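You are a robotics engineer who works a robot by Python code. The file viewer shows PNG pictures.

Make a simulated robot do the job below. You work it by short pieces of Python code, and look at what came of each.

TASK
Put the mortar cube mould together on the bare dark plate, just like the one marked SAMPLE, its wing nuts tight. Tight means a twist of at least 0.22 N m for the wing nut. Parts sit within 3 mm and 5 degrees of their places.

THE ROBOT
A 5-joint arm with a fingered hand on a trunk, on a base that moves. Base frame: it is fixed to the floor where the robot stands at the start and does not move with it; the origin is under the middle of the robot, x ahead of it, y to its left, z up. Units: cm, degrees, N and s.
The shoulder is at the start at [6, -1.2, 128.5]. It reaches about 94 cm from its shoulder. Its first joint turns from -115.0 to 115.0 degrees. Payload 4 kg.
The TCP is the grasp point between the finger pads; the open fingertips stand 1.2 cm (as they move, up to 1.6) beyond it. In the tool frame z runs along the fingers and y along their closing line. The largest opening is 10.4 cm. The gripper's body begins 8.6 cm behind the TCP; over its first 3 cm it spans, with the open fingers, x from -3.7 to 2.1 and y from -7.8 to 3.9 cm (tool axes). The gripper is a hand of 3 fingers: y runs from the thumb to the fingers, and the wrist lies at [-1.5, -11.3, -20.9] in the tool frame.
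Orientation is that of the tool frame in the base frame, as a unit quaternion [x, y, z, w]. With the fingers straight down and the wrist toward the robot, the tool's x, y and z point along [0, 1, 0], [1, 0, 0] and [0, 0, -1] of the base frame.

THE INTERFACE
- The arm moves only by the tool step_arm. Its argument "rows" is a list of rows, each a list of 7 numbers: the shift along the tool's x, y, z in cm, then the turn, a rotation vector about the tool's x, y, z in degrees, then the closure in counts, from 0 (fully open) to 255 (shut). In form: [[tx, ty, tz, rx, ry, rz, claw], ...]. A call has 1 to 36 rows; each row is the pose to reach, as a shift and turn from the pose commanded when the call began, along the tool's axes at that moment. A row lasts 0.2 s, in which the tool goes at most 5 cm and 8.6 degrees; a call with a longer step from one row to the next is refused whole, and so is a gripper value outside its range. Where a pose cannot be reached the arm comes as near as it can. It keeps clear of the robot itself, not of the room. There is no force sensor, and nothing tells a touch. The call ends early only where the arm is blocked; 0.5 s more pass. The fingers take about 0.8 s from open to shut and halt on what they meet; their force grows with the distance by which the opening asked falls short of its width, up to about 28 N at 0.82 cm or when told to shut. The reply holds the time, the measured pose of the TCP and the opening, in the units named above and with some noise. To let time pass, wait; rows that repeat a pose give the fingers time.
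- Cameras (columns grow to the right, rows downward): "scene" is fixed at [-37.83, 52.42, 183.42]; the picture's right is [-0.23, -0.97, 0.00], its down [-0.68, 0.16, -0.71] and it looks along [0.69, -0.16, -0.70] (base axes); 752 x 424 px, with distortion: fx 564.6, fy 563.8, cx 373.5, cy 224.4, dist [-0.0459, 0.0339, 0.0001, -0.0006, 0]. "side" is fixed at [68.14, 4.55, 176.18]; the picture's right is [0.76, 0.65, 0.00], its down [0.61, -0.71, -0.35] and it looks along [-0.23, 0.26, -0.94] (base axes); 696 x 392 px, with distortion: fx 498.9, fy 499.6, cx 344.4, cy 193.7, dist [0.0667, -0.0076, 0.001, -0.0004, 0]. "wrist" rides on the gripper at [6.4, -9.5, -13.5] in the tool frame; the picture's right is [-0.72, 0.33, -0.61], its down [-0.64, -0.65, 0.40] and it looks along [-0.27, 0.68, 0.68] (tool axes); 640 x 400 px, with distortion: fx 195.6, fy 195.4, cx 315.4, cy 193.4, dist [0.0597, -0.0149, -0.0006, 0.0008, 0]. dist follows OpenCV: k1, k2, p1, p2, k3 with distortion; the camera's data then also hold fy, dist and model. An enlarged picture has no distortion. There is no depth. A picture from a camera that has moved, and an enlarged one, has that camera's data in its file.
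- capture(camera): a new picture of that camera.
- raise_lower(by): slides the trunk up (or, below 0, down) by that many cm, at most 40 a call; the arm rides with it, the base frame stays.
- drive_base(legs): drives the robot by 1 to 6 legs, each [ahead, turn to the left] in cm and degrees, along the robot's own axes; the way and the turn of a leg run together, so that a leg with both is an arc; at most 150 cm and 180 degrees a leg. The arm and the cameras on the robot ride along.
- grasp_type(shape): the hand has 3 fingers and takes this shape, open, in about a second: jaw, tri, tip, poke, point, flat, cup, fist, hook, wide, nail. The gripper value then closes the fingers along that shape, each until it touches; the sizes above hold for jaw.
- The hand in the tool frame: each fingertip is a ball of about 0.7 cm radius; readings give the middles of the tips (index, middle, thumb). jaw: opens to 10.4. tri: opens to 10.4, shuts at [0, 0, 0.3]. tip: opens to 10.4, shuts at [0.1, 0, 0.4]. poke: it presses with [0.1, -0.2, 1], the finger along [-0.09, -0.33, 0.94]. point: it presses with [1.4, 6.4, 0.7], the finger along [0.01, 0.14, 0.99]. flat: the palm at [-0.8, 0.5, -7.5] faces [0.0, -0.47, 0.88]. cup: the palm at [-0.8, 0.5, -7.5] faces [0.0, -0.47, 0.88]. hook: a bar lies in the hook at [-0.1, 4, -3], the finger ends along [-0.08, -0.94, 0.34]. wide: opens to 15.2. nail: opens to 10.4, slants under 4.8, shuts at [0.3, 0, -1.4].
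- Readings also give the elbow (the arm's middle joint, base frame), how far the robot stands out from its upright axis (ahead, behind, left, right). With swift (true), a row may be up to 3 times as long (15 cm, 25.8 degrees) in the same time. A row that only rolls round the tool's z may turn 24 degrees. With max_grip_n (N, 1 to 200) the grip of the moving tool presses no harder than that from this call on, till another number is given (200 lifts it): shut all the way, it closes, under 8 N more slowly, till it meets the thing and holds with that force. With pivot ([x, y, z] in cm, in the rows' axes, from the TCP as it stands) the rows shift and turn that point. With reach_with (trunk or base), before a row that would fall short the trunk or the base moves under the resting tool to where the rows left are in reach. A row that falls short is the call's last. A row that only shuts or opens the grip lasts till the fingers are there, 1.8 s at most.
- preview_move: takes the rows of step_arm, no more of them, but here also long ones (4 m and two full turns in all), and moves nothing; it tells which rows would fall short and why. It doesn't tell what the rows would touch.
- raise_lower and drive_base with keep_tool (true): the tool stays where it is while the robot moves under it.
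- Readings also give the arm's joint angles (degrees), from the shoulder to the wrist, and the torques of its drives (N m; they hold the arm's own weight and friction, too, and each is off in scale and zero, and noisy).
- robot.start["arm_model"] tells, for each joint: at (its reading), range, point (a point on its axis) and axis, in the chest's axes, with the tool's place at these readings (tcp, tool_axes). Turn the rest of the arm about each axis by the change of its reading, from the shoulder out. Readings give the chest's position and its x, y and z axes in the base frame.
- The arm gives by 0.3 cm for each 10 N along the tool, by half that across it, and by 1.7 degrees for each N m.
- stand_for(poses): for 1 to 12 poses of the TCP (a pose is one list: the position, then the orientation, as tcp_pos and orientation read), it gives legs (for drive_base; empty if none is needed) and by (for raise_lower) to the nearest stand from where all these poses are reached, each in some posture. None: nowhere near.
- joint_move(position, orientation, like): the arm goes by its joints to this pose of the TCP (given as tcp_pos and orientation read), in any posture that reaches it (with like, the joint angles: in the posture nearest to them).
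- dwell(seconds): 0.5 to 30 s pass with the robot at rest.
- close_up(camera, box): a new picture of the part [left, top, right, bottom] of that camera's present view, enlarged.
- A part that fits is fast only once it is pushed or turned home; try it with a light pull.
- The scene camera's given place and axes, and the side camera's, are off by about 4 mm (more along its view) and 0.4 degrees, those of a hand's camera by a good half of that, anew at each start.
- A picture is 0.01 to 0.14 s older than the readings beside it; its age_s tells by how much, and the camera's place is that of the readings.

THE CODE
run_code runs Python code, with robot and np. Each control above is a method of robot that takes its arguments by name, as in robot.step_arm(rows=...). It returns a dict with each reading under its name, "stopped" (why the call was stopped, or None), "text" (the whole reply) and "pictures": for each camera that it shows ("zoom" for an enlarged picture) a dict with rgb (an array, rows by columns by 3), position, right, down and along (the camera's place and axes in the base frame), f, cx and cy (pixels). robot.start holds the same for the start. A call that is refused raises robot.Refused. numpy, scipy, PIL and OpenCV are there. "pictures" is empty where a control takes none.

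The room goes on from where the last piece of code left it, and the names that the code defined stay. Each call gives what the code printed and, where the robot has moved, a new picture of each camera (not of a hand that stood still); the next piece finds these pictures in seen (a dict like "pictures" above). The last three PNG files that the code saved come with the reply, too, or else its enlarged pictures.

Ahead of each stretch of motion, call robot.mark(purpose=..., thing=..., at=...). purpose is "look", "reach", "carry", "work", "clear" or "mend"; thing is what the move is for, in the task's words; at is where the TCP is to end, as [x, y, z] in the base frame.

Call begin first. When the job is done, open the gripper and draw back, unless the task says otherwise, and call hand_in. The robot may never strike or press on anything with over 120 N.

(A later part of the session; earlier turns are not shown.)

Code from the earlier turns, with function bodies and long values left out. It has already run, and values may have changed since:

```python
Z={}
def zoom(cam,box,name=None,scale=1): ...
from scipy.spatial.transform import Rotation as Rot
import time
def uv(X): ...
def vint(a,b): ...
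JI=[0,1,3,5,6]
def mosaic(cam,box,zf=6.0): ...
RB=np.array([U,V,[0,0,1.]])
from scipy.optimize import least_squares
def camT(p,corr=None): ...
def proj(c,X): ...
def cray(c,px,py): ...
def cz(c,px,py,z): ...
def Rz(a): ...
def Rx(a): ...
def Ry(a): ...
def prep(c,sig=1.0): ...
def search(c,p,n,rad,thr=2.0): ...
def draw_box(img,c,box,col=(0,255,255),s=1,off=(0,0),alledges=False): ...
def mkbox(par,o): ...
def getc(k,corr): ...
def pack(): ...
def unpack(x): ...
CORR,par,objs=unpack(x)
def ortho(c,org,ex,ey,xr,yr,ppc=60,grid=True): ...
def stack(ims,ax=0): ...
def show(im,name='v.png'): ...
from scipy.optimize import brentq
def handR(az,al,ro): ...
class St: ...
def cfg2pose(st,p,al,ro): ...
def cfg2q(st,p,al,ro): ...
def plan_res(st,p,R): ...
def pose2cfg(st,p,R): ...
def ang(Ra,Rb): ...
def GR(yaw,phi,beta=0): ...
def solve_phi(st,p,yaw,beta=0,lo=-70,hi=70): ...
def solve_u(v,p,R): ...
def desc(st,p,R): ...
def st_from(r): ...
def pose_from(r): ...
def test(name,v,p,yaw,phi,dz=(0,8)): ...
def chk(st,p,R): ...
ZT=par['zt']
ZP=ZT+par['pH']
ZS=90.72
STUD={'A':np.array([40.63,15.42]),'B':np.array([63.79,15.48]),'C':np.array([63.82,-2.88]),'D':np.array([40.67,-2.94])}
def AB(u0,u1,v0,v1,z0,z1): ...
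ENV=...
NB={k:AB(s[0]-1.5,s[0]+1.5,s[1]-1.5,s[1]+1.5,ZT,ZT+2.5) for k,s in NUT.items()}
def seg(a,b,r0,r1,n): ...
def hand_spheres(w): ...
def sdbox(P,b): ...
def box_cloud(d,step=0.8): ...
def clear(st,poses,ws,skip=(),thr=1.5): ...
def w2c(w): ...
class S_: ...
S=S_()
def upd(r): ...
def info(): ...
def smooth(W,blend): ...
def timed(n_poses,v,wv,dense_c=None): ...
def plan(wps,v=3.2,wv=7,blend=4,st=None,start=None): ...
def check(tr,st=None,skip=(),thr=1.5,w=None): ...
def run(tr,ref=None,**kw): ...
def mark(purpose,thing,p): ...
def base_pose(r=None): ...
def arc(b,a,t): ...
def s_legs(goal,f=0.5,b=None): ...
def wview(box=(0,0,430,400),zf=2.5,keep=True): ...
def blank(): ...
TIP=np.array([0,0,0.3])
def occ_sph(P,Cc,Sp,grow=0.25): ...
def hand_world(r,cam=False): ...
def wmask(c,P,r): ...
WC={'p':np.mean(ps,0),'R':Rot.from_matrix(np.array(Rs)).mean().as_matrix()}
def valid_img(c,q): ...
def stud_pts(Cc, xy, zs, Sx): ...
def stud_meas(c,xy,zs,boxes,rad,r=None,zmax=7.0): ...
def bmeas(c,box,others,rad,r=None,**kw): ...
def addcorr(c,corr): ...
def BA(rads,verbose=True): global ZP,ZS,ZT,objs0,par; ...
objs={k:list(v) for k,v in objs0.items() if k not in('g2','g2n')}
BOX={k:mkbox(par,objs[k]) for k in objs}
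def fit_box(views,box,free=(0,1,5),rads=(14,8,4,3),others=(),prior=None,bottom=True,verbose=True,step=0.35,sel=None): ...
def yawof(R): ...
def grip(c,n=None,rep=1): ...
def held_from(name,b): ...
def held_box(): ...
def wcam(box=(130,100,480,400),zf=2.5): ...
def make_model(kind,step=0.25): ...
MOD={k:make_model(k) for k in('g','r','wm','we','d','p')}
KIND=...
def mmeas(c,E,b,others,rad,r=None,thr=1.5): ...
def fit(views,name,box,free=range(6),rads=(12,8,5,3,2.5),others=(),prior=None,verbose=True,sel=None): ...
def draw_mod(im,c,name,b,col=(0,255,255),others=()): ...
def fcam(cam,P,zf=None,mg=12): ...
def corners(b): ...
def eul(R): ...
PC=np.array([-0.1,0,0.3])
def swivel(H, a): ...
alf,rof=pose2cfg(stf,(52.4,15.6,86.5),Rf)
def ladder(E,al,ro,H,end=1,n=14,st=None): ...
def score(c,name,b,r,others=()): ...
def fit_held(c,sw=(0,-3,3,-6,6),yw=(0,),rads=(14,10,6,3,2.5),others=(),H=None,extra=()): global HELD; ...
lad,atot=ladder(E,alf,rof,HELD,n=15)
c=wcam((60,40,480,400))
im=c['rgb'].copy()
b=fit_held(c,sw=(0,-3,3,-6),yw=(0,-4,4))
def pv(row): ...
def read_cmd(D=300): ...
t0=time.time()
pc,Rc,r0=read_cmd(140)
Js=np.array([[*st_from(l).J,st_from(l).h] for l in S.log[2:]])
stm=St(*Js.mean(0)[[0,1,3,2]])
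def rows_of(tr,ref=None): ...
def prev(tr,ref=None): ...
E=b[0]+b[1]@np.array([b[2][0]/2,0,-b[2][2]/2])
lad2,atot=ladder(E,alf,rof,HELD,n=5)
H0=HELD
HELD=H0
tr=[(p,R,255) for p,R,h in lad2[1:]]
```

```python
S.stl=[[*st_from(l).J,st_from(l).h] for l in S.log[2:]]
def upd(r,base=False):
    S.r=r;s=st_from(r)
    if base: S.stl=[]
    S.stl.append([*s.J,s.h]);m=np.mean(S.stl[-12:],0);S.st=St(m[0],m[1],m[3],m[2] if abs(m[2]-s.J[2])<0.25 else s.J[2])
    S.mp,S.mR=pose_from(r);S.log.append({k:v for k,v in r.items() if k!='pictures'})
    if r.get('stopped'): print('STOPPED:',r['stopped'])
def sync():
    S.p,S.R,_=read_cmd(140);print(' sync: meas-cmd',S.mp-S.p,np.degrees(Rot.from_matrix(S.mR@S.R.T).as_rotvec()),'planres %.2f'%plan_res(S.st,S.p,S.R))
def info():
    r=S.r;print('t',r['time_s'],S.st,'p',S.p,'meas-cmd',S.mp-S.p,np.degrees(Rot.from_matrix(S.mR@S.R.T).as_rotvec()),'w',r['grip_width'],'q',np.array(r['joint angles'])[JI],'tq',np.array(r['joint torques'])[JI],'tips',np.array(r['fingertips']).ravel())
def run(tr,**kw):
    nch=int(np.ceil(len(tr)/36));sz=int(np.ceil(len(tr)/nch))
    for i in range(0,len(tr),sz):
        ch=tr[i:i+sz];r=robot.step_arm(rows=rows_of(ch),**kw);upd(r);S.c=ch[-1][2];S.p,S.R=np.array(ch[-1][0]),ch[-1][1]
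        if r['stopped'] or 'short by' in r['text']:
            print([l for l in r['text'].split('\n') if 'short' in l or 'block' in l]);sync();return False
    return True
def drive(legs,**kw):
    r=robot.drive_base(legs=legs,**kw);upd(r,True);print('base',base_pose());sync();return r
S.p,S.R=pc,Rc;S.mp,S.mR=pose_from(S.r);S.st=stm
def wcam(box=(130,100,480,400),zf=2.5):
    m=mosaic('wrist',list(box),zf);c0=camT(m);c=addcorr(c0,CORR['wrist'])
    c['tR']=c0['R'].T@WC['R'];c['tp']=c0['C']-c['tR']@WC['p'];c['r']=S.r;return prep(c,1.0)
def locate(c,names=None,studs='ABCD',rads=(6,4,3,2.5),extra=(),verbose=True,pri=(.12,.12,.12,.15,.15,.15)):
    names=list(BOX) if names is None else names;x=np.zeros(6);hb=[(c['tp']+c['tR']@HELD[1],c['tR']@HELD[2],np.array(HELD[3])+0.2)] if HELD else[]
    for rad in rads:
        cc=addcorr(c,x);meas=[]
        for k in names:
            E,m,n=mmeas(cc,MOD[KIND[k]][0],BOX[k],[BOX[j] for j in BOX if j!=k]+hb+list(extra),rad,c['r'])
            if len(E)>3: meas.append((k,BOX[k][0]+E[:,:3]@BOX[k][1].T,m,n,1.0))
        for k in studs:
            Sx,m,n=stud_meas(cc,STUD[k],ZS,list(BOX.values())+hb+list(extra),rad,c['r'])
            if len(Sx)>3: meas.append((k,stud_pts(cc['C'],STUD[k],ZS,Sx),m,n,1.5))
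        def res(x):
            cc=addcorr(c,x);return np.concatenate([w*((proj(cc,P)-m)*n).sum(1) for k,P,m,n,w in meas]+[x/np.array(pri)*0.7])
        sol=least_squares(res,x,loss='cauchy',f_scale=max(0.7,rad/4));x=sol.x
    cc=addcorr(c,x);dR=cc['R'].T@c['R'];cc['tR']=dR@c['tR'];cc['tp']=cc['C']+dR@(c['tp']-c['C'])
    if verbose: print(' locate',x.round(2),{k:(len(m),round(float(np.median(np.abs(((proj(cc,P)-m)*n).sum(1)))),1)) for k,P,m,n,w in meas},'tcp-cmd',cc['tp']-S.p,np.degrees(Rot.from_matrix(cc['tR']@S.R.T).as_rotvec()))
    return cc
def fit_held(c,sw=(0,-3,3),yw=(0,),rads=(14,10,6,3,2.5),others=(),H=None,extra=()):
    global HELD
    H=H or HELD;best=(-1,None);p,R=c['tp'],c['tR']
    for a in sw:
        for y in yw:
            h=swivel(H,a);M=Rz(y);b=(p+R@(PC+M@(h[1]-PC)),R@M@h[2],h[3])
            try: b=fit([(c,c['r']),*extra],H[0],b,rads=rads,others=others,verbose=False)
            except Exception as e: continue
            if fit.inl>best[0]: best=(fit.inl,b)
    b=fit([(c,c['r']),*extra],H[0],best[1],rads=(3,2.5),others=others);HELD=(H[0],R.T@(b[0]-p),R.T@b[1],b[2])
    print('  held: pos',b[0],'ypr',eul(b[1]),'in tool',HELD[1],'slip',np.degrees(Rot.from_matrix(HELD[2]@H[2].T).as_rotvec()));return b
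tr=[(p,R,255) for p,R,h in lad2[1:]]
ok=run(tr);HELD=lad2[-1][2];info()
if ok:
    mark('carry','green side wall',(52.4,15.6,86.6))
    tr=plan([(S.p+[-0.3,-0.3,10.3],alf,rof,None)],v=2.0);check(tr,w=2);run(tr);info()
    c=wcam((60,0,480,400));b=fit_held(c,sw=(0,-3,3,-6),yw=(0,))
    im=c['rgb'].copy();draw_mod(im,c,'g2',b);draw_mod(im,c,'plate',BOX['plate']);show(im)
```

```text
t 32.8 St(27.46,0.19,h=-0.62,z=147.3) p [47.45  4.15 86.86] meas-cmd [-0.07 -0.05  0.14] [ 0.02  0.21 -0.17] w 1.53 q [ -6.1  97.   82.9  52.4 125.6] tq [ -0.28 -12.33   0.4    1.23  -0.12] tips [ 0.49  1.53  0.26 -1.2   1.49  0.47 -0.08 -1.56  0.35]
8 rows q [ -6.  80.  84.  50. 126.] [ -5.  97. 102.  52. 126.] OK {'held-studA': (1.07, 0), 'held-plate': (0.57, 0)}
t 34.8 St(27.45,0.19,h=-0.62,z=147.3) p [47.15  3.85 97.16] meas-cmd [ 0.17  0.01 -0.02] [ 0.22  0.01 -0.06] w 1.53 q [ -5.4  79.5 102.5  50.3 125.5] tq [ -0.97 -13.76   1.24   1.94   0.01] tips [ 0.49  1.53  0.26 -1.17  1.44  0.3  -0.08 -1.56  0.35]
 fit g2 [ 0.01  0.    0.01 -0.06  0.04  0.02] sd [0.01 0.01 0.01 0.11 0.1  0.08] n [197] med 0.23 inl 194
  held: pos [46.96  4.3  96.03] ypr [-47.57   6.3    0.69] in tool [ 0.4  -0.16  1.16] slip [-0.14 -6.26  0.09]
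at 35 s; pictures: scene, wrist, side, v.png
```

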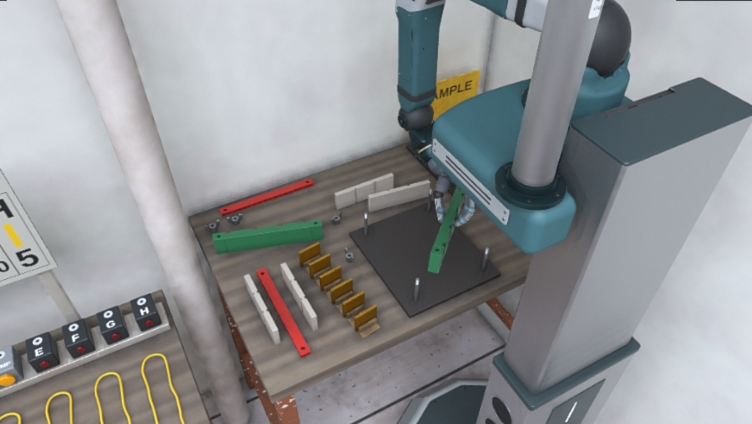

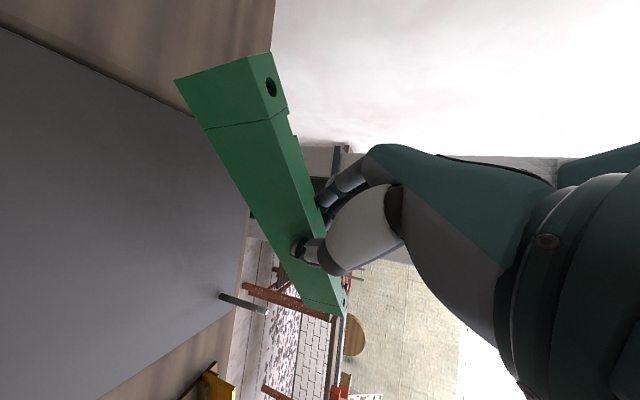

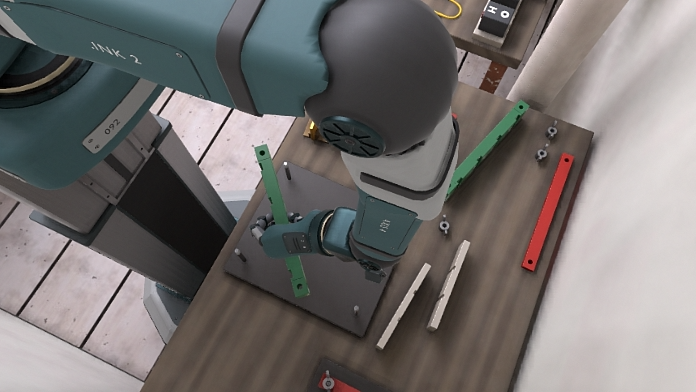

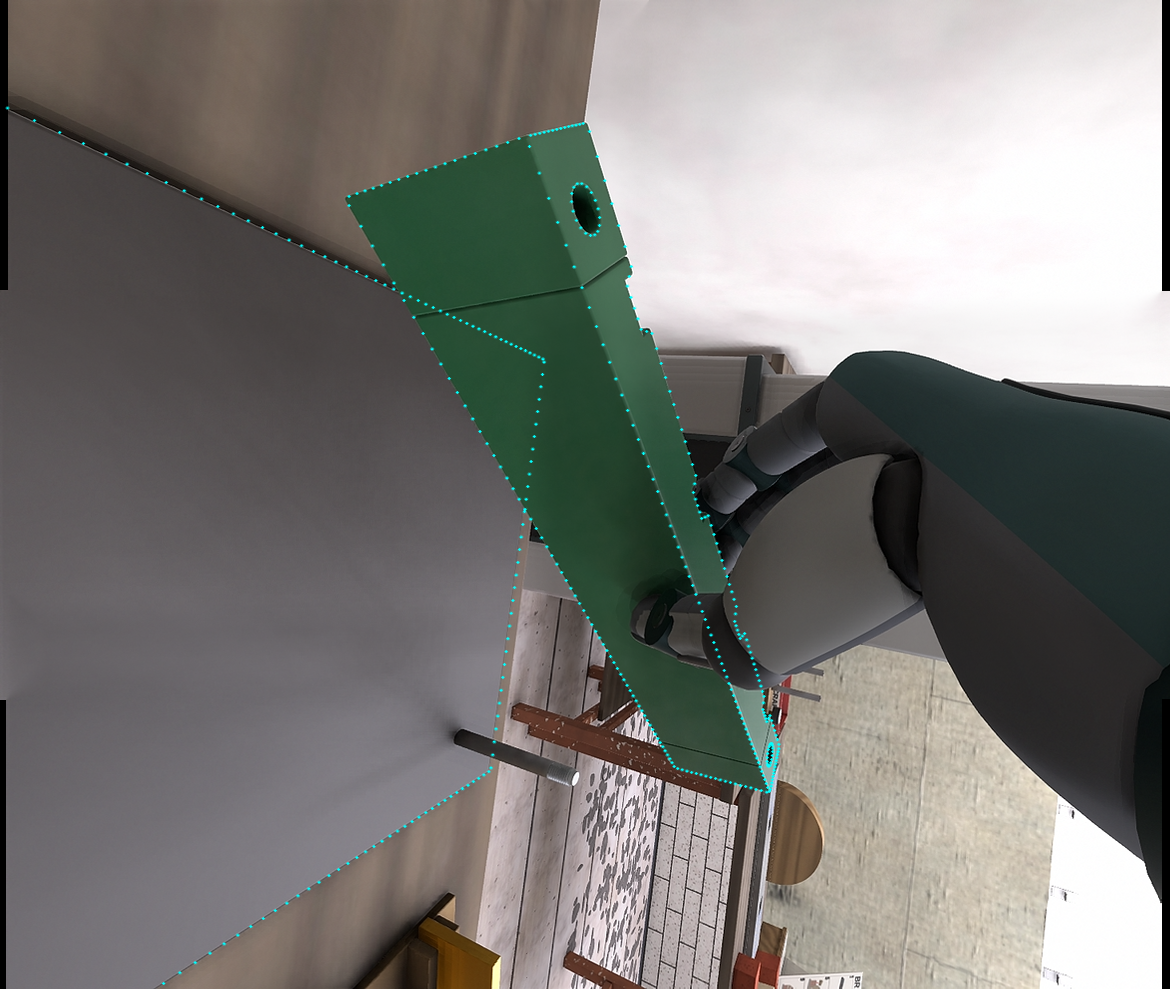

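```python
def tool_for(cw,Rw,H=None):
    H=H or HELD;R=Rw@H[2].T;return np.array(cw)-R@H[1],R
YAW0=0.06
cL=np.array([*(STUD['A']+STUD['B'])/2,ZP+2.445])
p,R=tool_for(cL,Rz(YAW0))
for v in(0.2,-0.5,-1): 
    u=solve_u(v,p,R);print(v,u,desc(St(u,v),p,R))
bp=base_pose();print(bp)
for px in[(760,358),(745,358),(755,430),(660,355),(530,543)]:
    o,d=cray(c,*px);X=o+d*(bp[0]-6.1-o[0])/d[0];print(px,X)
sc=camT(zoom('scene',[470,320,660,424],'col'),CORR['scene']);im=sc['rgb'].copy()
for z0,z1 in((25,96),):
    draw_box(im,sc,(np.array([*(bp[:2]+Rz(bp[2])[:2,:2]@[-6.1-9,0]),(z0+z1)/2]),Rz(bp[2]),(18,26.4,z1-z0)))
show(im)
```

```text
0.2 44.619878717179205 al -49 ro 133 q [-57.  95.  92.  42. 133.] wrist [ 62.5  27.6 104.9] wrad 32.7 err 0.00
-0.5 44.163328246597644 al -49 ro 133 q [-57.  95.  90.  43. 133.] wrist [ 62.5  27.6 104.9] wrad 33.6 err 0.00
-1 43.83722076761086 al -49 ro 133 q [-57.  95.  89.  44. 133.] wrist [ 62.5  27.6 104.9] wrad 34.2 err 0.00
[21.33  0.07 -0.7 ]
(760, 358) [ 15.23 -13.16  90.75]
(745, 358) [ 15.23 -13.13  89.21]
(755, 430) [15.23 -5.97 91.09]
(660, 355) [ 15.23 -13.28  79.81]
(530, 543) [15.23  8.77 66.41]
at 35 s; pictures: col.png, v.png
```

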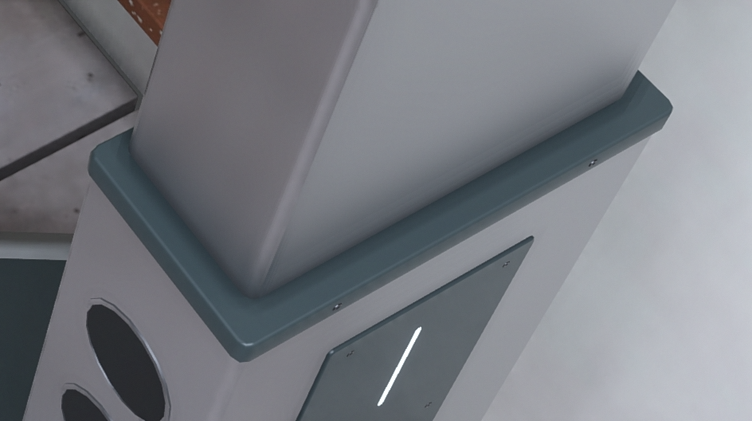

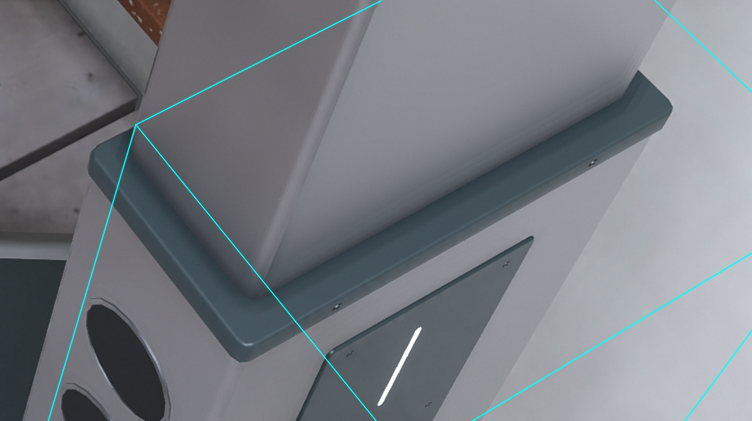

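```python
for z in(89,90,91,92,93):
    print(z,[ (cz(sc,*px,z)[:2]-bp[:2]) for px in[(88,152),(240,345),(674,104)]],[ (lambda o,d:(o+d*(z-o[2])/d[2])[:2]-bp[:2])(*cray(c,760,356))])
blank()
```

```text
89 [array([-3.06, 12.5 ]), array([-14.59,  12.62]), array([-15.  , -14.93])] [array([-12.65, -15.4 ])]
90 [array([-3.49, 13.01]), array([-14.9 ,  13.13]), array([-15.3 , -14.12])] [array([ -8.85, -14.26])]
91 [array([-3.92, 13.53]), array([-15.21,  13.64]), array([-15.6 , -13.32])] [array([ -5.05, -13.12])]
92 [array([-4.35, 14.04]), array([-15.51,  14.15]), array([-15.9 , -12.51])] [array([ -1.25, -11.97])]
93 [array([-4.78, 14.55]), array([-15.82,  14.67]), array([-16.21, -11.71])] [array([  2.55, -10.83])]
at 35 s; pictures: none, as the robot has not moved
```

```python
def to_robot(o,d,bp): M=Rz(-bp[2]);return M@(o-[bp[0],bp[1],0]),M@d
bp0=base_pose(robot.start);sr=camT(Z['side_r'],CORR['side'])
for a_ in[(205,205),(300,303),(388,397)]:
    for b_ in[(87,190),(25,418)]:
        print(a_,b_,vint(to_robot(*cray(sr,(a_[0]+.5)/2-.5,(a_[1]+.5)/2-.5),bp0),to_robot(*cray(sc,*b_),bp)))
cs0=camT(Z['M_side'],CORR['side']);cc0=camT(Z['M_scene'],CORR['scene'])
show(stack([ortho(cs0,[35,0,ZT],[0,1,0],[1,0,0],(-8,45),(-2,4),25),ortho(cc0,[35,0,ZT],[0,1,0],[1,0,0],(-8,45),(-2,4),25)]))
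```

```text
(205, 205) (87, 190) (array([-3.69, 12.36, 88.7 ]), array([-3.69, 12.36, 86.11]))
(205, 205) (25, 418) (array([-3.81, 12.37, 88.56]), array([-3.81, 12.37, 61.45]))
(300, 303) (87, 190) (array([-4.15, 12.89, 64.09]), array([-4.15, 12.89, 87.19]))
(300, 303) (25, 418) (array([-4.26, 12.9 , 63.91]), array([-4.26, 12.9 , 62.81]))
(388, 397) (87, 190) (array([-4.5 , 13.3 , 28.11]), array([-4.5 , 13.3 , 88.03]))
(388, 397) (25, 418) (array([-4.61, 13.31, 27.88]), array([-4.61, 13.31, 63.87]))
at 35 s; pictures: v.png
```

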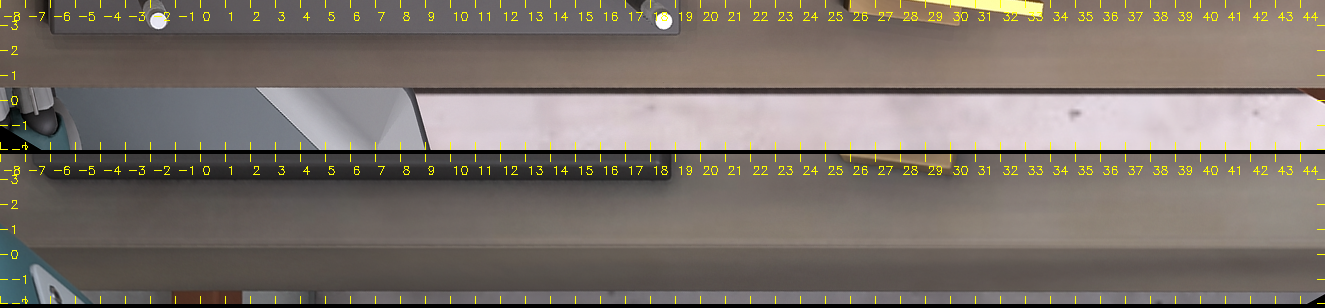

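```python
def clear(st,poses,ws,skip=(),thr=1.5):
    W={**ENV,**BOX,**NB};out={}
    W['column']=(np.array([*(st.J[:2]+Rz(st.h)[:2,:2]@[-16,0]),70]),Rz(st.h),(12,27,140))
    for i,((p,R),w) in enumerate(zip(poses,ws)):
        Sp=hand_spheres(w);P=p+Sp[:,:3]@R.T
        if HELD: Q=p+(HELD[1]+box_cloud(HELD[3],0.5)@HELD[2].T)@R.T
        for k,b in W.items():
            if k in skip or(HELD and k==HELD[0]):continue
            dd=sdbox(P,b)-Sp[:,3];j=dd.argmin()
            if dd[j]<thr and dd[j]<out.get(k,(99,))[0]: out[k]=(round(float(dd[j]),2),i,int(j))
            if HELD:
                d2=sdbox(Q,b).min()
                if d2<thr and d2<out.get('held-'+k,(99,))[0]: out['held-'+k]=(round(float(d2),2),i)
    return out
legs=s_legs([37.8,-0.7,0.2]);print(legs)
drive(legs);info();print(S.r['text'][:300] if S.r['stopped'] else '')
```

```text
[[8.244113560435915, -4.412466617263639], [8.244113560435915, 5.312466617263638]]
base [37.93 -0.76  0.2 ]
 sync: meas-cmd [ 0.09 -0.05  0.02] [-0.03 -0.04 -0.01] planres 0.01
t 37.1 St(43.91,-0.61,h=0.26,z=147.2) p [63.67  3.39 97.15] meas-cmd [ 0.09 -0.05  0.02] [-0.03 -0.04 -0.01] w 1.53 q [ -5.5  79.5 102.5  50.4 125.5] tq [ -0.35 -13.33   1.     1.72  -0.07] tips [ 0.49  1.53  0.26 -1.17  1.44  0.3  -0.08 -1.56  0.35]
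at 37 s; pictures: scene, wrist, side
```

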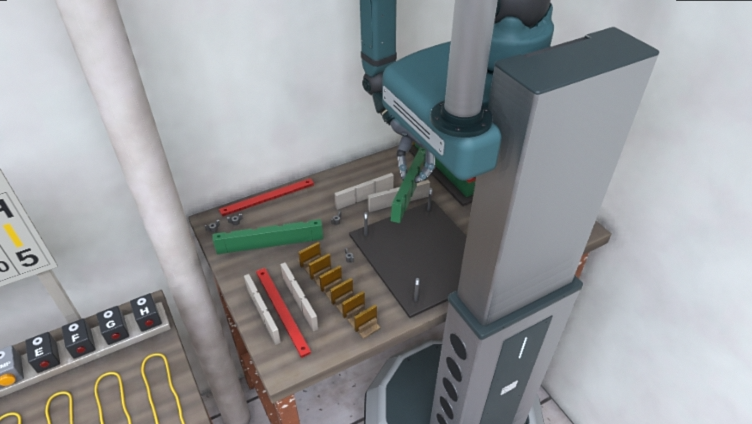

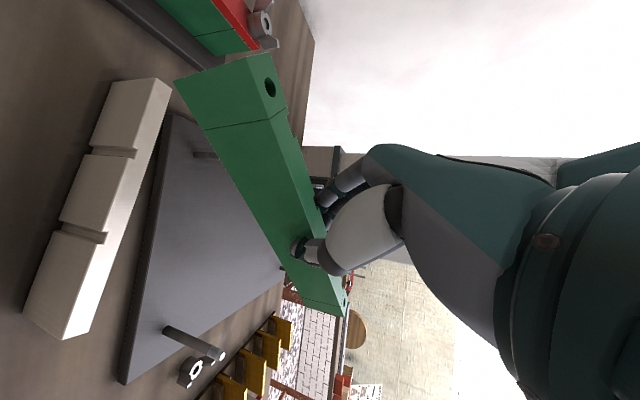

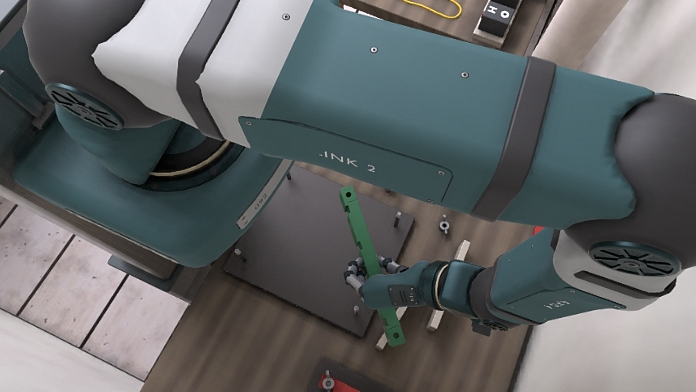

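```python
def place_pose(cw,Rw,H=None,st=None,axis=1,pivot=(0,0,0),share=0.0):
    """tool pose that puts the held part at cw,Rw, but for a tilt about its own axis (1: pitch, 0: roll) that the arm's plane forces"""
    st=st or S.st;pv_=np.array(pivot,float)
    def f(a):
        M=Rw@(Ry(a)@Rx(a*share) if axis==1 else Rx(a));return tool_for(np.array(cw)+Rw@pv_-M@pv_,M,H)
    g=lambda a:plan_res(st,*f(a));xs=np.linspace(-40,40,41);ys=np.array([g(a) for a in xs]);k=[i for i in range(40) if ys[i]*ys[i+1]<=0]
    i=min(k,key=lambda i:abs(xs[i]+1));a=brentq(g,xs[i],xs[i+1]);return(*f(a),a)
def wp(p,R,c=None): return(np.array(p),*pose2cfg(S.st,p,R),c)
c=wcam((100,20,420,400));b=fit_held(c)
p,R,a=place_pose([cL[0],cL[1],ZS+2.445+0.8],Rz(YAW0));print(a,desc(S.st,p,R))
tr=plan([wp(p+[0,0,1.5],R),wp(p,R)],v=2.0,wv=4.5,blend=1.0)
if check(tr,w=2,thr=2):
    run(tr);info()
    c=wcam((40,0,430,400),3);cc=locate(c);b=fit_held(cc)
    im=c['rgb'].copy();draw_mod(im,cc,'g2',b);draw_mod(im,cc,'plate',BOX['plate'],others=[b]);show(im)
```

```text
fit g2 [ 0.    0.    0.   -0.   -0.01  0.02] sd [0.01 0.01 0.01 0.12 0.1  0.09] n [198] med 0.17 inl 191
  held: pos [63.44  3.7  96.15] ypr [-46.57   6.63   0.6 ] in tool [ 0.39 -0.16  1.16] slip [-0.03 -0.3   0.01]
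1.4003793842559062 al -50 ro 131 q [-56.  81. 105.  44. 131.] wrist [ 62.9  27.6 113. ] wrad 34.0 err 0.00
13 rows q [-56.  79. 103.  43. 126.] [ -7.  81. 108.  50. 131.] OK {'held-studB': (0.51, 12), 'held-studA': (1.08, 12)}
t 40.1 St(43.99,-0.62,h=0.26,z=147.2) p [52.74 15.48 95.18] meas-cmd [ 0.01 -0.07  0.08] [-0.19 -0.08  0.04] w 1.52 q [-55.9  81.1 105.2  43.5 131.5] tq [  0.02 -13.18   1.95   1.65  -0.07] tips [ 0.49  1.53  0.26 -1.21  1.57  0.37 -0.02 -1.57  0.35]
 locate [-0.07 -0.19 -0.01  0.4  -0.32  0.32] {'e1': (47, 0.2), 'plate': (92, 0.1), 'd0': (17, 0.6), 'd1': (25, 0.2), 'd2': (22, 0.5), 'd3': (19, 0.4), 'C': (5, 0.7)} tcp-cmd [0.13 0.06 0.14] [-0.15  0.55 -0.15]
 fit g2 [-0.  0.  0.  0. -0. -0.] sd [0.   0.01 0.01 0.12 0.05 0.06] n [194] med 0.17 inl 193
  held: pos [52.54 15.68 94.13] ypr [ 0.06  1.58 -0.07] in tool [ 0.42 -0.18  1.15] slip [-0.03  0.38 -0.16]
at 40 s; pictures: scene, wrist, side, v.png
```

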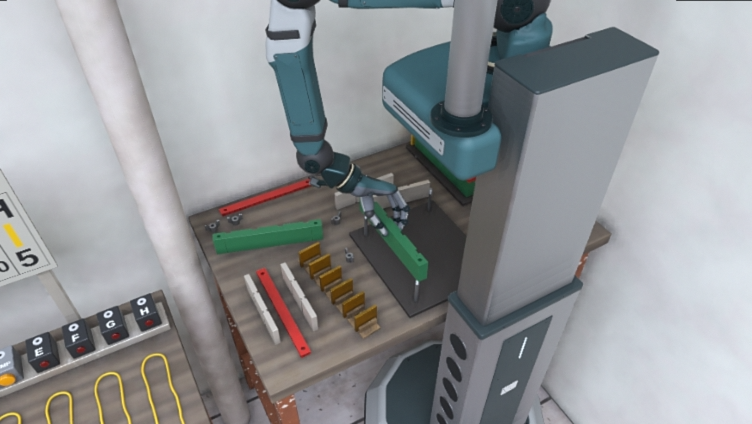

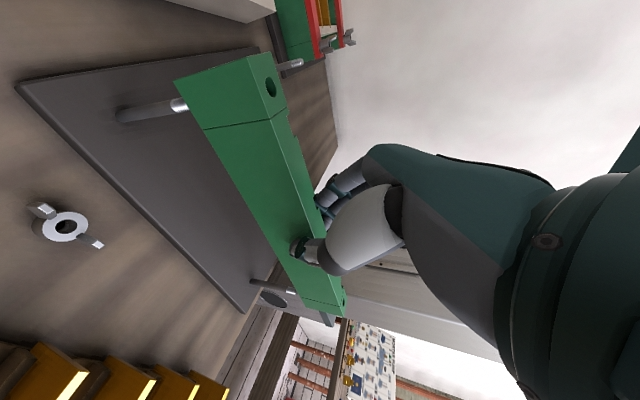

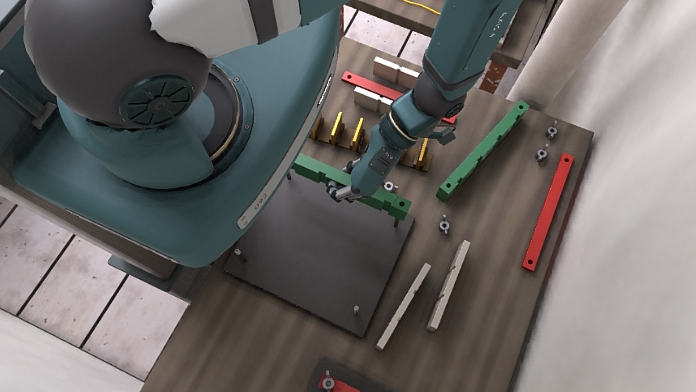

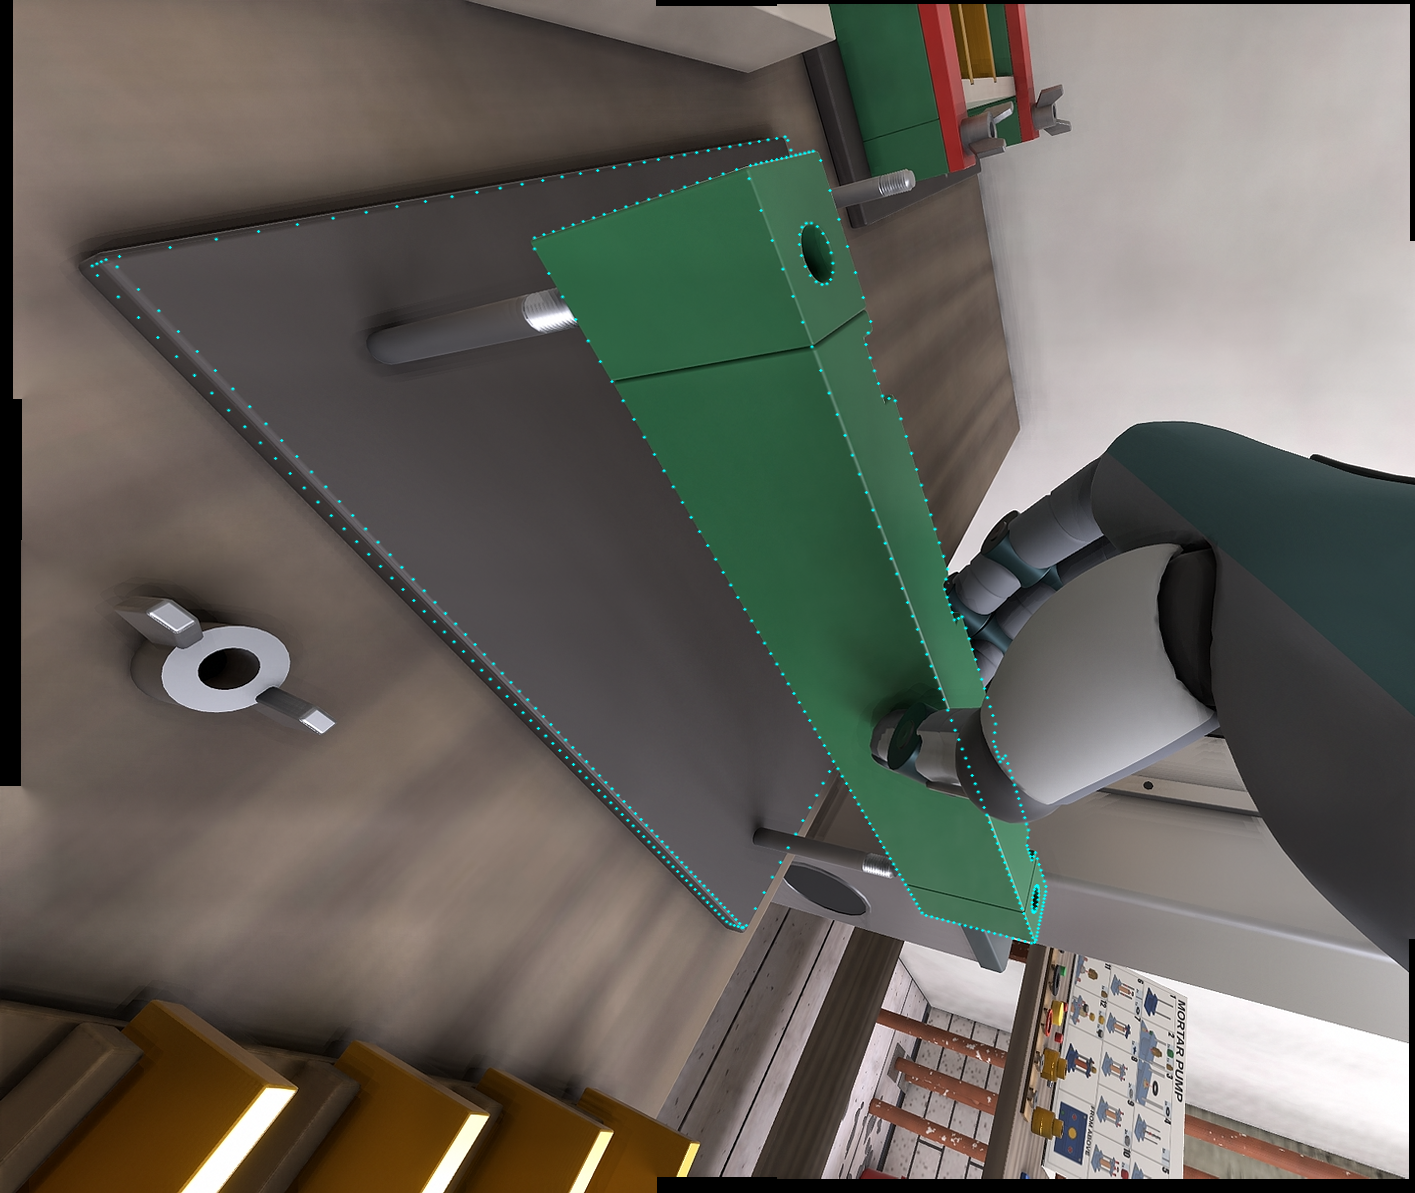

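```python
def robot_occ():
    # rough spheres of hand and forearm for masking in the fixed cameras
    Sp=hand_spheres(S.r['grip_width']);return np.c_[S.p+Sp[:,:3]@S.R.T,Sp[:,3]]
def fviews(b,cams=('side','scene'),zf=6,mg=10): return [(fcam(k,corners(b),zf,mg),None) for k in cams]
def holes(b,z=-1): return [b[0]+b[1]@np.array([s*11.58,0,z*b[2][2]/2]) for s in(-1,1)]
def show_views(vs,name,b,extra=()):
    ims=[]
    for cc,_ in vs:
        im=cc['rgb'].copy();draw_mod(im,cc,name,b)
        for k in extra: draw_mod(im,cc,k,BOX[k],(255,0,255),others=[b]+[BOX[j] for j in BOX if j!=k])
        q=proj(cc,corners(b));l,t=np.maximum(q.min(0)-45,0).astype(int);r_,bb=(q.max(0)+45).astype(int);ims.append(im[t:bb,l:r_])
    show(stack(ims,1))
vs=fviews(b);bf=fit(vs,'g2',b,rads=(8,5,3,2.5));print(bf[0],eul(bf[1]))
for h,k in zip(holes(bf),'AB'): print(k,h[:2]-STUD[k],h[2]-ZS)
b0=fit([(c,c['r'])],'g2',b,rads=(8,5,3,2.5));print('wrist only',b0[0],eul(b0[1]))
for h,k in zip(holes(b0),'AB'): print(k,h[:2]-STUD[k],h[2]-ZS)
show_views(vs,'g2',bf,['plate'])
```

```text
fit g2 [-0.24 -0.21  0.   -0.11 -0.29  0.09] sd [0.01 0.   0.01 0.09 0.06 0.03] n [134, 209] med 0.28 inl 327
[52.29 15.46 94.13] [ 0.15  1.28 -0.18]
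A [-0.14 -0.16] 1.1888998920407943
B [-0.16 -0.13] 0.6704160656633746
 fit g2 [-0.05  0.03 -0.06  0.01 -0.57  0.25] sd [0.   0.01 0.01 0.13 0.05 0.06] n [191] med 0.16 inl 187
wrist only [52.49 15.7  94.07] [ 0.31  1.01 -0.06]
A [0.07 0.05] 1.0753871171666702
B [0.05 0.15] 0.6678100482433251
at 40 s; pictures: v.png
```

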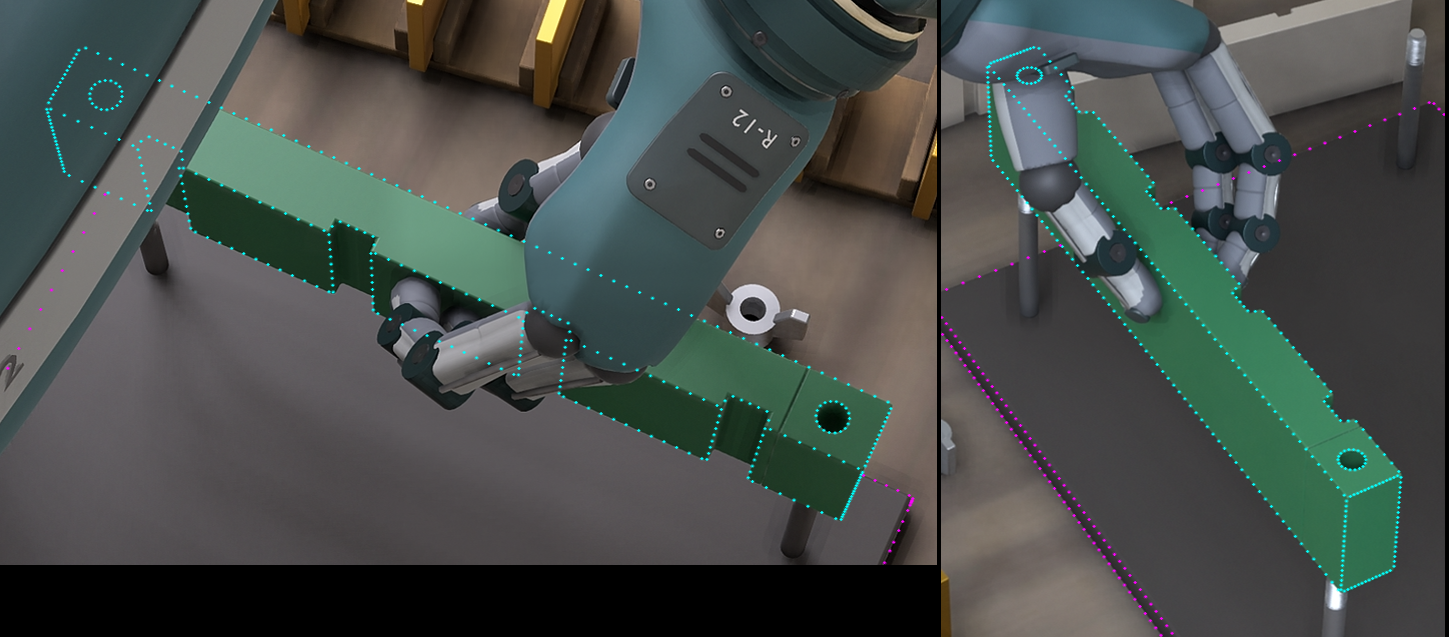

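```python
HE=[]
def he_add(c,b_w,b_f):
    # true hand-camera pose from the part's pose in the fixed cameras
    dR=b_f[1]@b_w[1].T;HE.append(dict(C=b_f[0]+dR@(c['C']-b_w[0]),R=c['R']@dR.T,tp=c['tp'],tR=c['tR'],at=b_f[0],P=c['R']@(b_w[0]-c['C'])))
he_add(c,b0,bf)
def held_cmd(b):  # the part's pose against the commanded tool pose (takes in sag and mount errors)
    return (HELD[0],S.R.T@(b[0]-S.p),S.R.T@b[1],b[2])
def line(p1,R1,step,c=None,p0=None,R0_=None):
    p0=S.p if p0 is None else p0;R0_=S.R if R0_ is None else R0_
    n=max(1,int(np.ceil(max(np.linalg.norm(p1-p0)/step,ang(R0_,R1)/4))));a0,r0=pose2cfg(S.st,p0,R0_);a1,r1=pose2cfg(S.st,p1,R1);out=[]
    for t in np.arange(1,n+1)/n:
        p=p0+(p1-p0)*t;out.append((p,cfg2pose(S.st,p,a0+(a1-a0)*t,r0+(r1-r0)*t)[0],S.c if c is None else S.c+(c-S.c)*t))
    return out
HC=held_cmd(bf)
p,R,a=place_pose([cL[0],cL[1],ZS+2.445+0.65],Rz(YAW0),HC,pivot=(0,0,-2.445));print(a,p-S.p)
tr=line(p,R,0.2);tr+=[tr[-1]]+line(p-[0,0,1.8],R,0.3,p0=p,R0_=R)
run(tr);info()
be=(S.p+S.R@HC[1],S.R@HC[2],HC[3]);vs=fviews(be);bf=fit(vs,'g2',be,rads=(12,8,5,3,2.5));print(bf[0],eul(bf[1]))
for h,k in zip(holes(bf),'AB'): print(k,h[:2]-STUD[k],h[2]-ZS)
show_views(vs,'g2',bf)
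```

```text
0.6650585233814661 [ 0.11  0.13 -0.27]
t 42.4 St(44.02,-0.62,h=0.26,z=147.2) p [52.85 15.61 93.1 ] meas-cmd [-0.12 -0.04 -0.08] [-0.2   0.01  0.06] w 1.52 q [-56.2  84.4 101.9  43.  132.1] tq [ -0.56 -12.94   1.81   1.68   0.02] tips [ 0.49  1.53  0.26 -1.21  1.57  0.37 -0.02 -1.57  0.35]
 fit g2 [-0.01  0.04 -0.1   0.32 -0.38 -0.1 ] sd [0.   0.   0.01 0.09 0.05 0.02] n [141, 206] med 0.22 inl 329
[52.4  15.64 91.95] [-0.04  0.29  0.32]
A [0.01 0.08] -1.189836980235853
B [-0.01  0.04] -1.3075581010686648
at 42 s; pictures: scene, wrist, side, v.png
```

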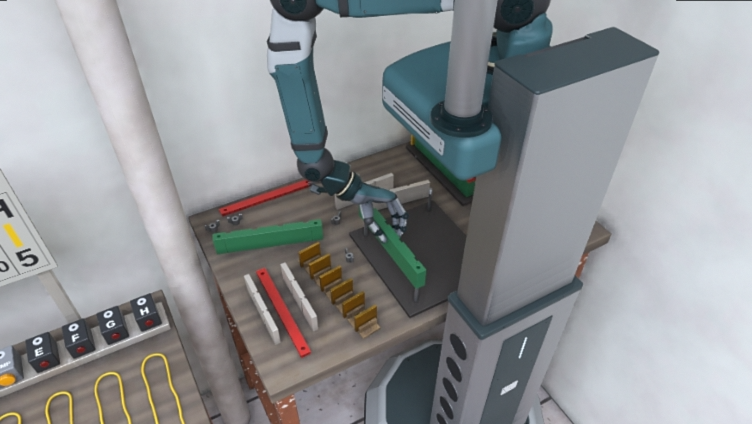

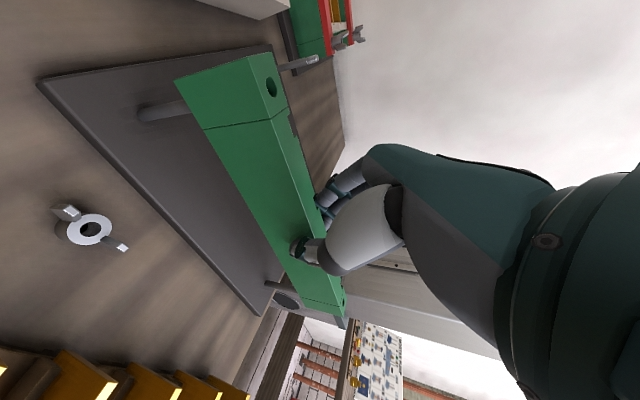

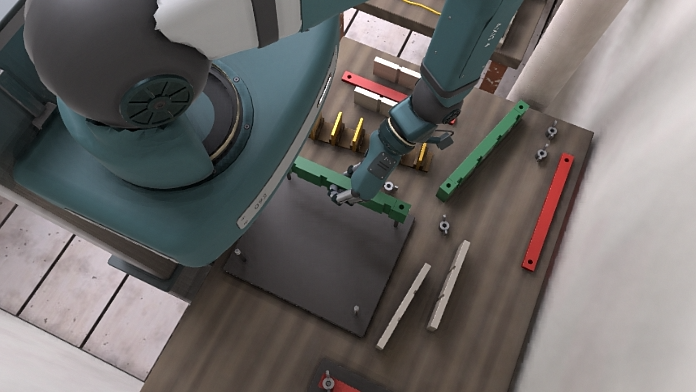

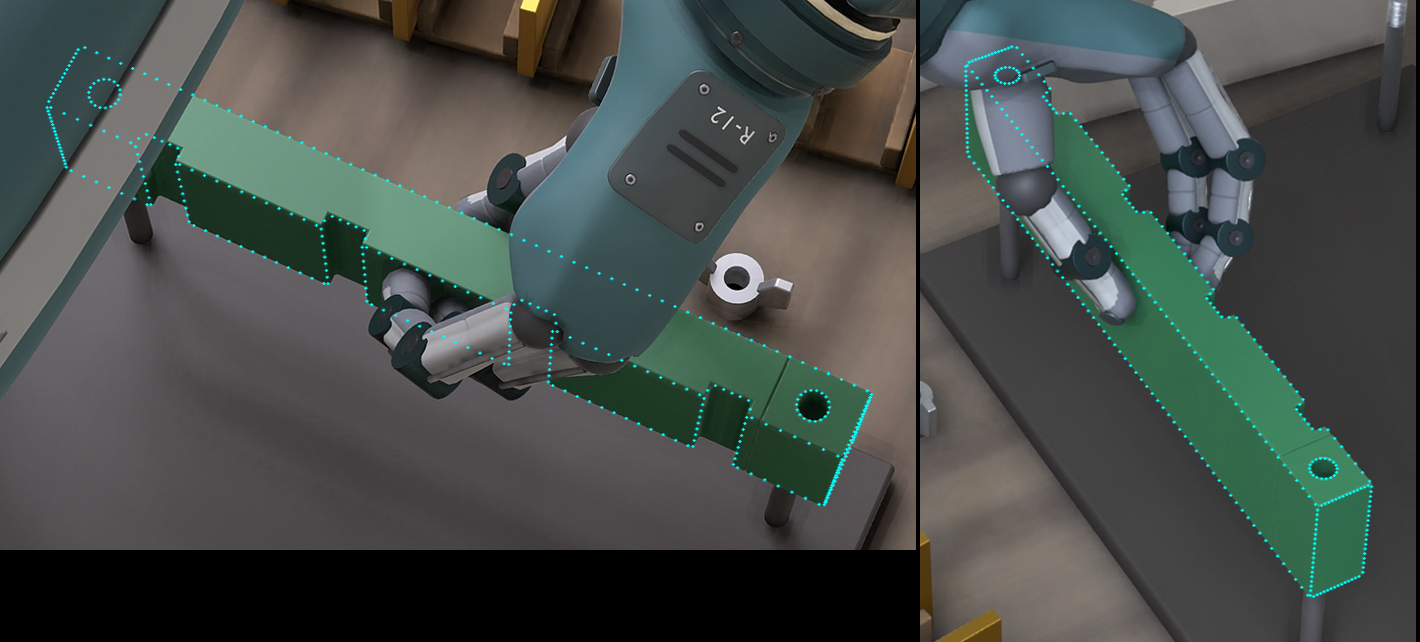

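```python
dz=bf[0][2]-(ZP+2.445)
tr=line(S.p-[0,0,dz+0.05],S.R,0.7);check(tr,w=2,thr=2,skip=('studA','plate'));run(tr);info()
c=wcam((60,0,430,400),2.5);bw=fit_held(c)
vs=fviews(bw);bf=fit(vs,'g2',bw,rads=(12,8,5,3,2.5));print(bf[0],eul(bf[1]));he_add(c,bw,bf)
if abs(bf[0][2]-ZP-2.445)<0.2:
    mark('clear','green side wall',S.p+[0,0,8])
    grip(w2c(4.6));BOX['g2']=bf;HELD=None
    tr=plan([wp(S.p+[0,0,9],S.R)],v=2.5);check(tr);run(tr);info()
cR=np.array([*(STUD['C']+STUD['D'])/2,ZP+2.445])
g1=BOX['g1'];yaw=objs['g1'][3]-90+3.2
for phi in(-30,-33,-36,-39):
    Rg=GR(yaw,phi);pg=np.array([*g1[0][:2],ZT+3.2])-Rg@TIP+0.1*Rg[:,0];H=('g1',Rg.T@(g1[0]-pg),Rg.T@g1[1],g1[2])
    p,R=tool_for(cR,Rz(180+YAW0),H);u=solve_u(13.3,p,R);up=solve_u(13.3,pg,Rg)
    print(phi,'place',round(u,1),desc(St(u,13.3),p,R),'\n    pick',round(up,1),desc(St(up,13.3),pg,Rg))
blank()
```

```text
10 rows q [-56.  86.  90.  43. 132.] [-56.  95. 101.  44. 132.] OK {'held-studB': (-0.37, 0), 'held-table': (0.82, 9)}
t 44.9 St(44.02,-0.62,h=0.26,z=147.2) p [52.85 15.61 86.72] meas-cmd [ 0.07 -0.13  0.07] [ 0.07  0.27 -0.06] w 1.43 q [-55.8  95.1  90.1  44.2 131.7] tq [ -0.05 -12.37   1.22   1.35   0.39] tips [ 0.63  1.14  0.33 -1.21  1.57  0.37 -0.48 -1.53  0.24]
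 fit g2 [-0.   -0.01 -0.01 -0.05  0.01 -0.02] sd [0.01 0.03 0.03 0.54 0.15 0.14] n [41] med 0.26 inl 45
  held: pos [52.72 15.73 86.09] ypr [  1.06   0.35 -10.21] in tool [0.21 0.05 0.88] slip [-9.24 -0.1   5.03]
 fit g2 [-0.32  0.03  0.17 -6.24 -1.04  0.03] sd [0.01 0.01 0.02 0.22 0.12 0.06] n [54, 53] med 0.43 inl 94
[52.4  15.76 86.26] [  1.1   -0.57 -16.47]
-30 place 44.8 al -46 ro -136 q [  53.   97.   89.   40. -136.] wrist [ 64.9 -13.4 104.1] wrad 33.4 err 0.00 
    pick 16.0 al 46 ro 44 q [-19. 104.  59. -29.  44.] wrist [ 59.8  28.5 103. ] wrad 46.3 err 0.00
-33 place 44.1 al -48 ro -133 q [  51.   98.   86.   44. -133.] wrist [ 65.8 -13.4 103.4] wrad 34.4 err 0.00 
    pick 23.1 al 48 ro 47 q [-21. 101.  75. -43.  47.] wrist [ 59.5  27.6 102.4] wrad 39.2 err 0.00
-36 place 43.3 al -50 ro -130 q [  49.   99.   83.   48. -130.] wrist [ 66.6 -13.3 102.7] wrad 35.4 err 0.00 
    pick 28.4 al 50 ro 50 q [-24. 101.  83. -54.  50.] wrist [ 59.3  26.8 101.7] wrad 33.8 err 0.00
-39 place 42.6 al -52 ro -127 q [  47.  101.   79.   52. -127.] wrist [ 67.5 -13.3 102. ] wrad 36.4 err 0.00 
    pick 32.5 al 52 ro 53 q [-25. 102.  88. -62.  53.] wrist [ 59.1  26.  101. ] wrad 29.5 err 0.00
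at 45 s; pictures: scene, wrist, side
```

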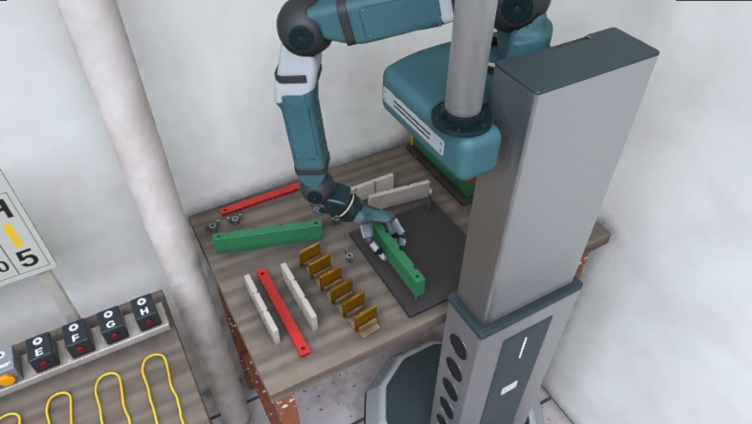

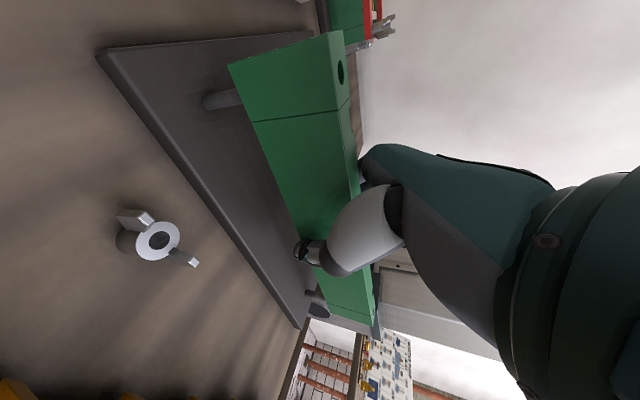

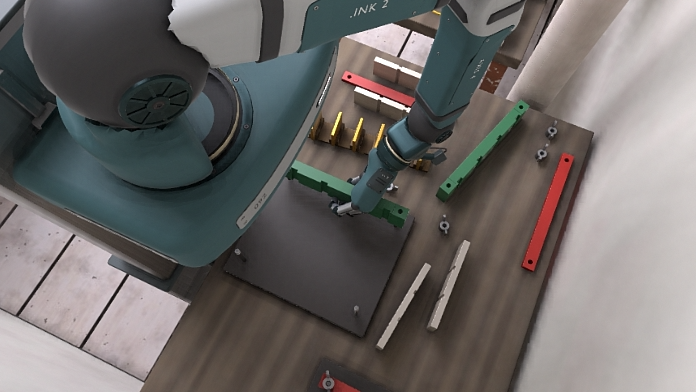

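```python
HE.pop()
best=None
for z in np.arange(87.5,90,0.4):
    for pit in(-1.5,0,1.5):
        b=(np.array([cL[0],cL[1],z]),Ry(pit),MOD['g'][1]);b=fit(vs,'g2',b,rads=(8,5,3),verbose=False)
        if best is None or fit.inl>best[0]: best=(fit.inl,b)
bf=fit(vs,'g2',best[1],rads=(3,2.5));print(bf[0],eul(bf[1]))
for h,k in zip(holes(bf)+holes(bf,1),'ABAB'): print(k,h[:2]-STUD[k],h[2]-ZP,h[2]-ZS)
bw=fit([(c,c['r'])],'g2',bf,rads=(14,10,6,3,2.5));print(bw[0],eul(bw[1]))
show_views(vs+[(c,None)],'g2',bf)
```

```text
fit g2 [ 0.   -0.    0.01 -0.02 -0.01 -0.01] sd [0.01 0.   0.01 0.11 0.07 0.03] n [135, 183] med 0.30 inl 295
[52.43 15.64 89.24] [ 0.02 -0.16 -1.99]
A [ 0.06 -0.04] 3.5884482777779567 -3.9869902522416965
B [ 0.04 -0.06] 3.654003863217511 -3.921434666802142
A [0.04 0.13] 8.47547997763185 0.9000414476121961
B [0.03 0.11] 8.541035563071404 0.9655970330517505
 fit g2 [ 0.28  0.3   0.02  0.41 -0.16  0.22] sd [0.   0.01 0.01 0.27 0.03 0.06] n [177] med 0.33 inl 158
[52.71 15.94 89.26] [ 0.24 -0.33 -1.58]
at 45 s; pictures: v.png
```

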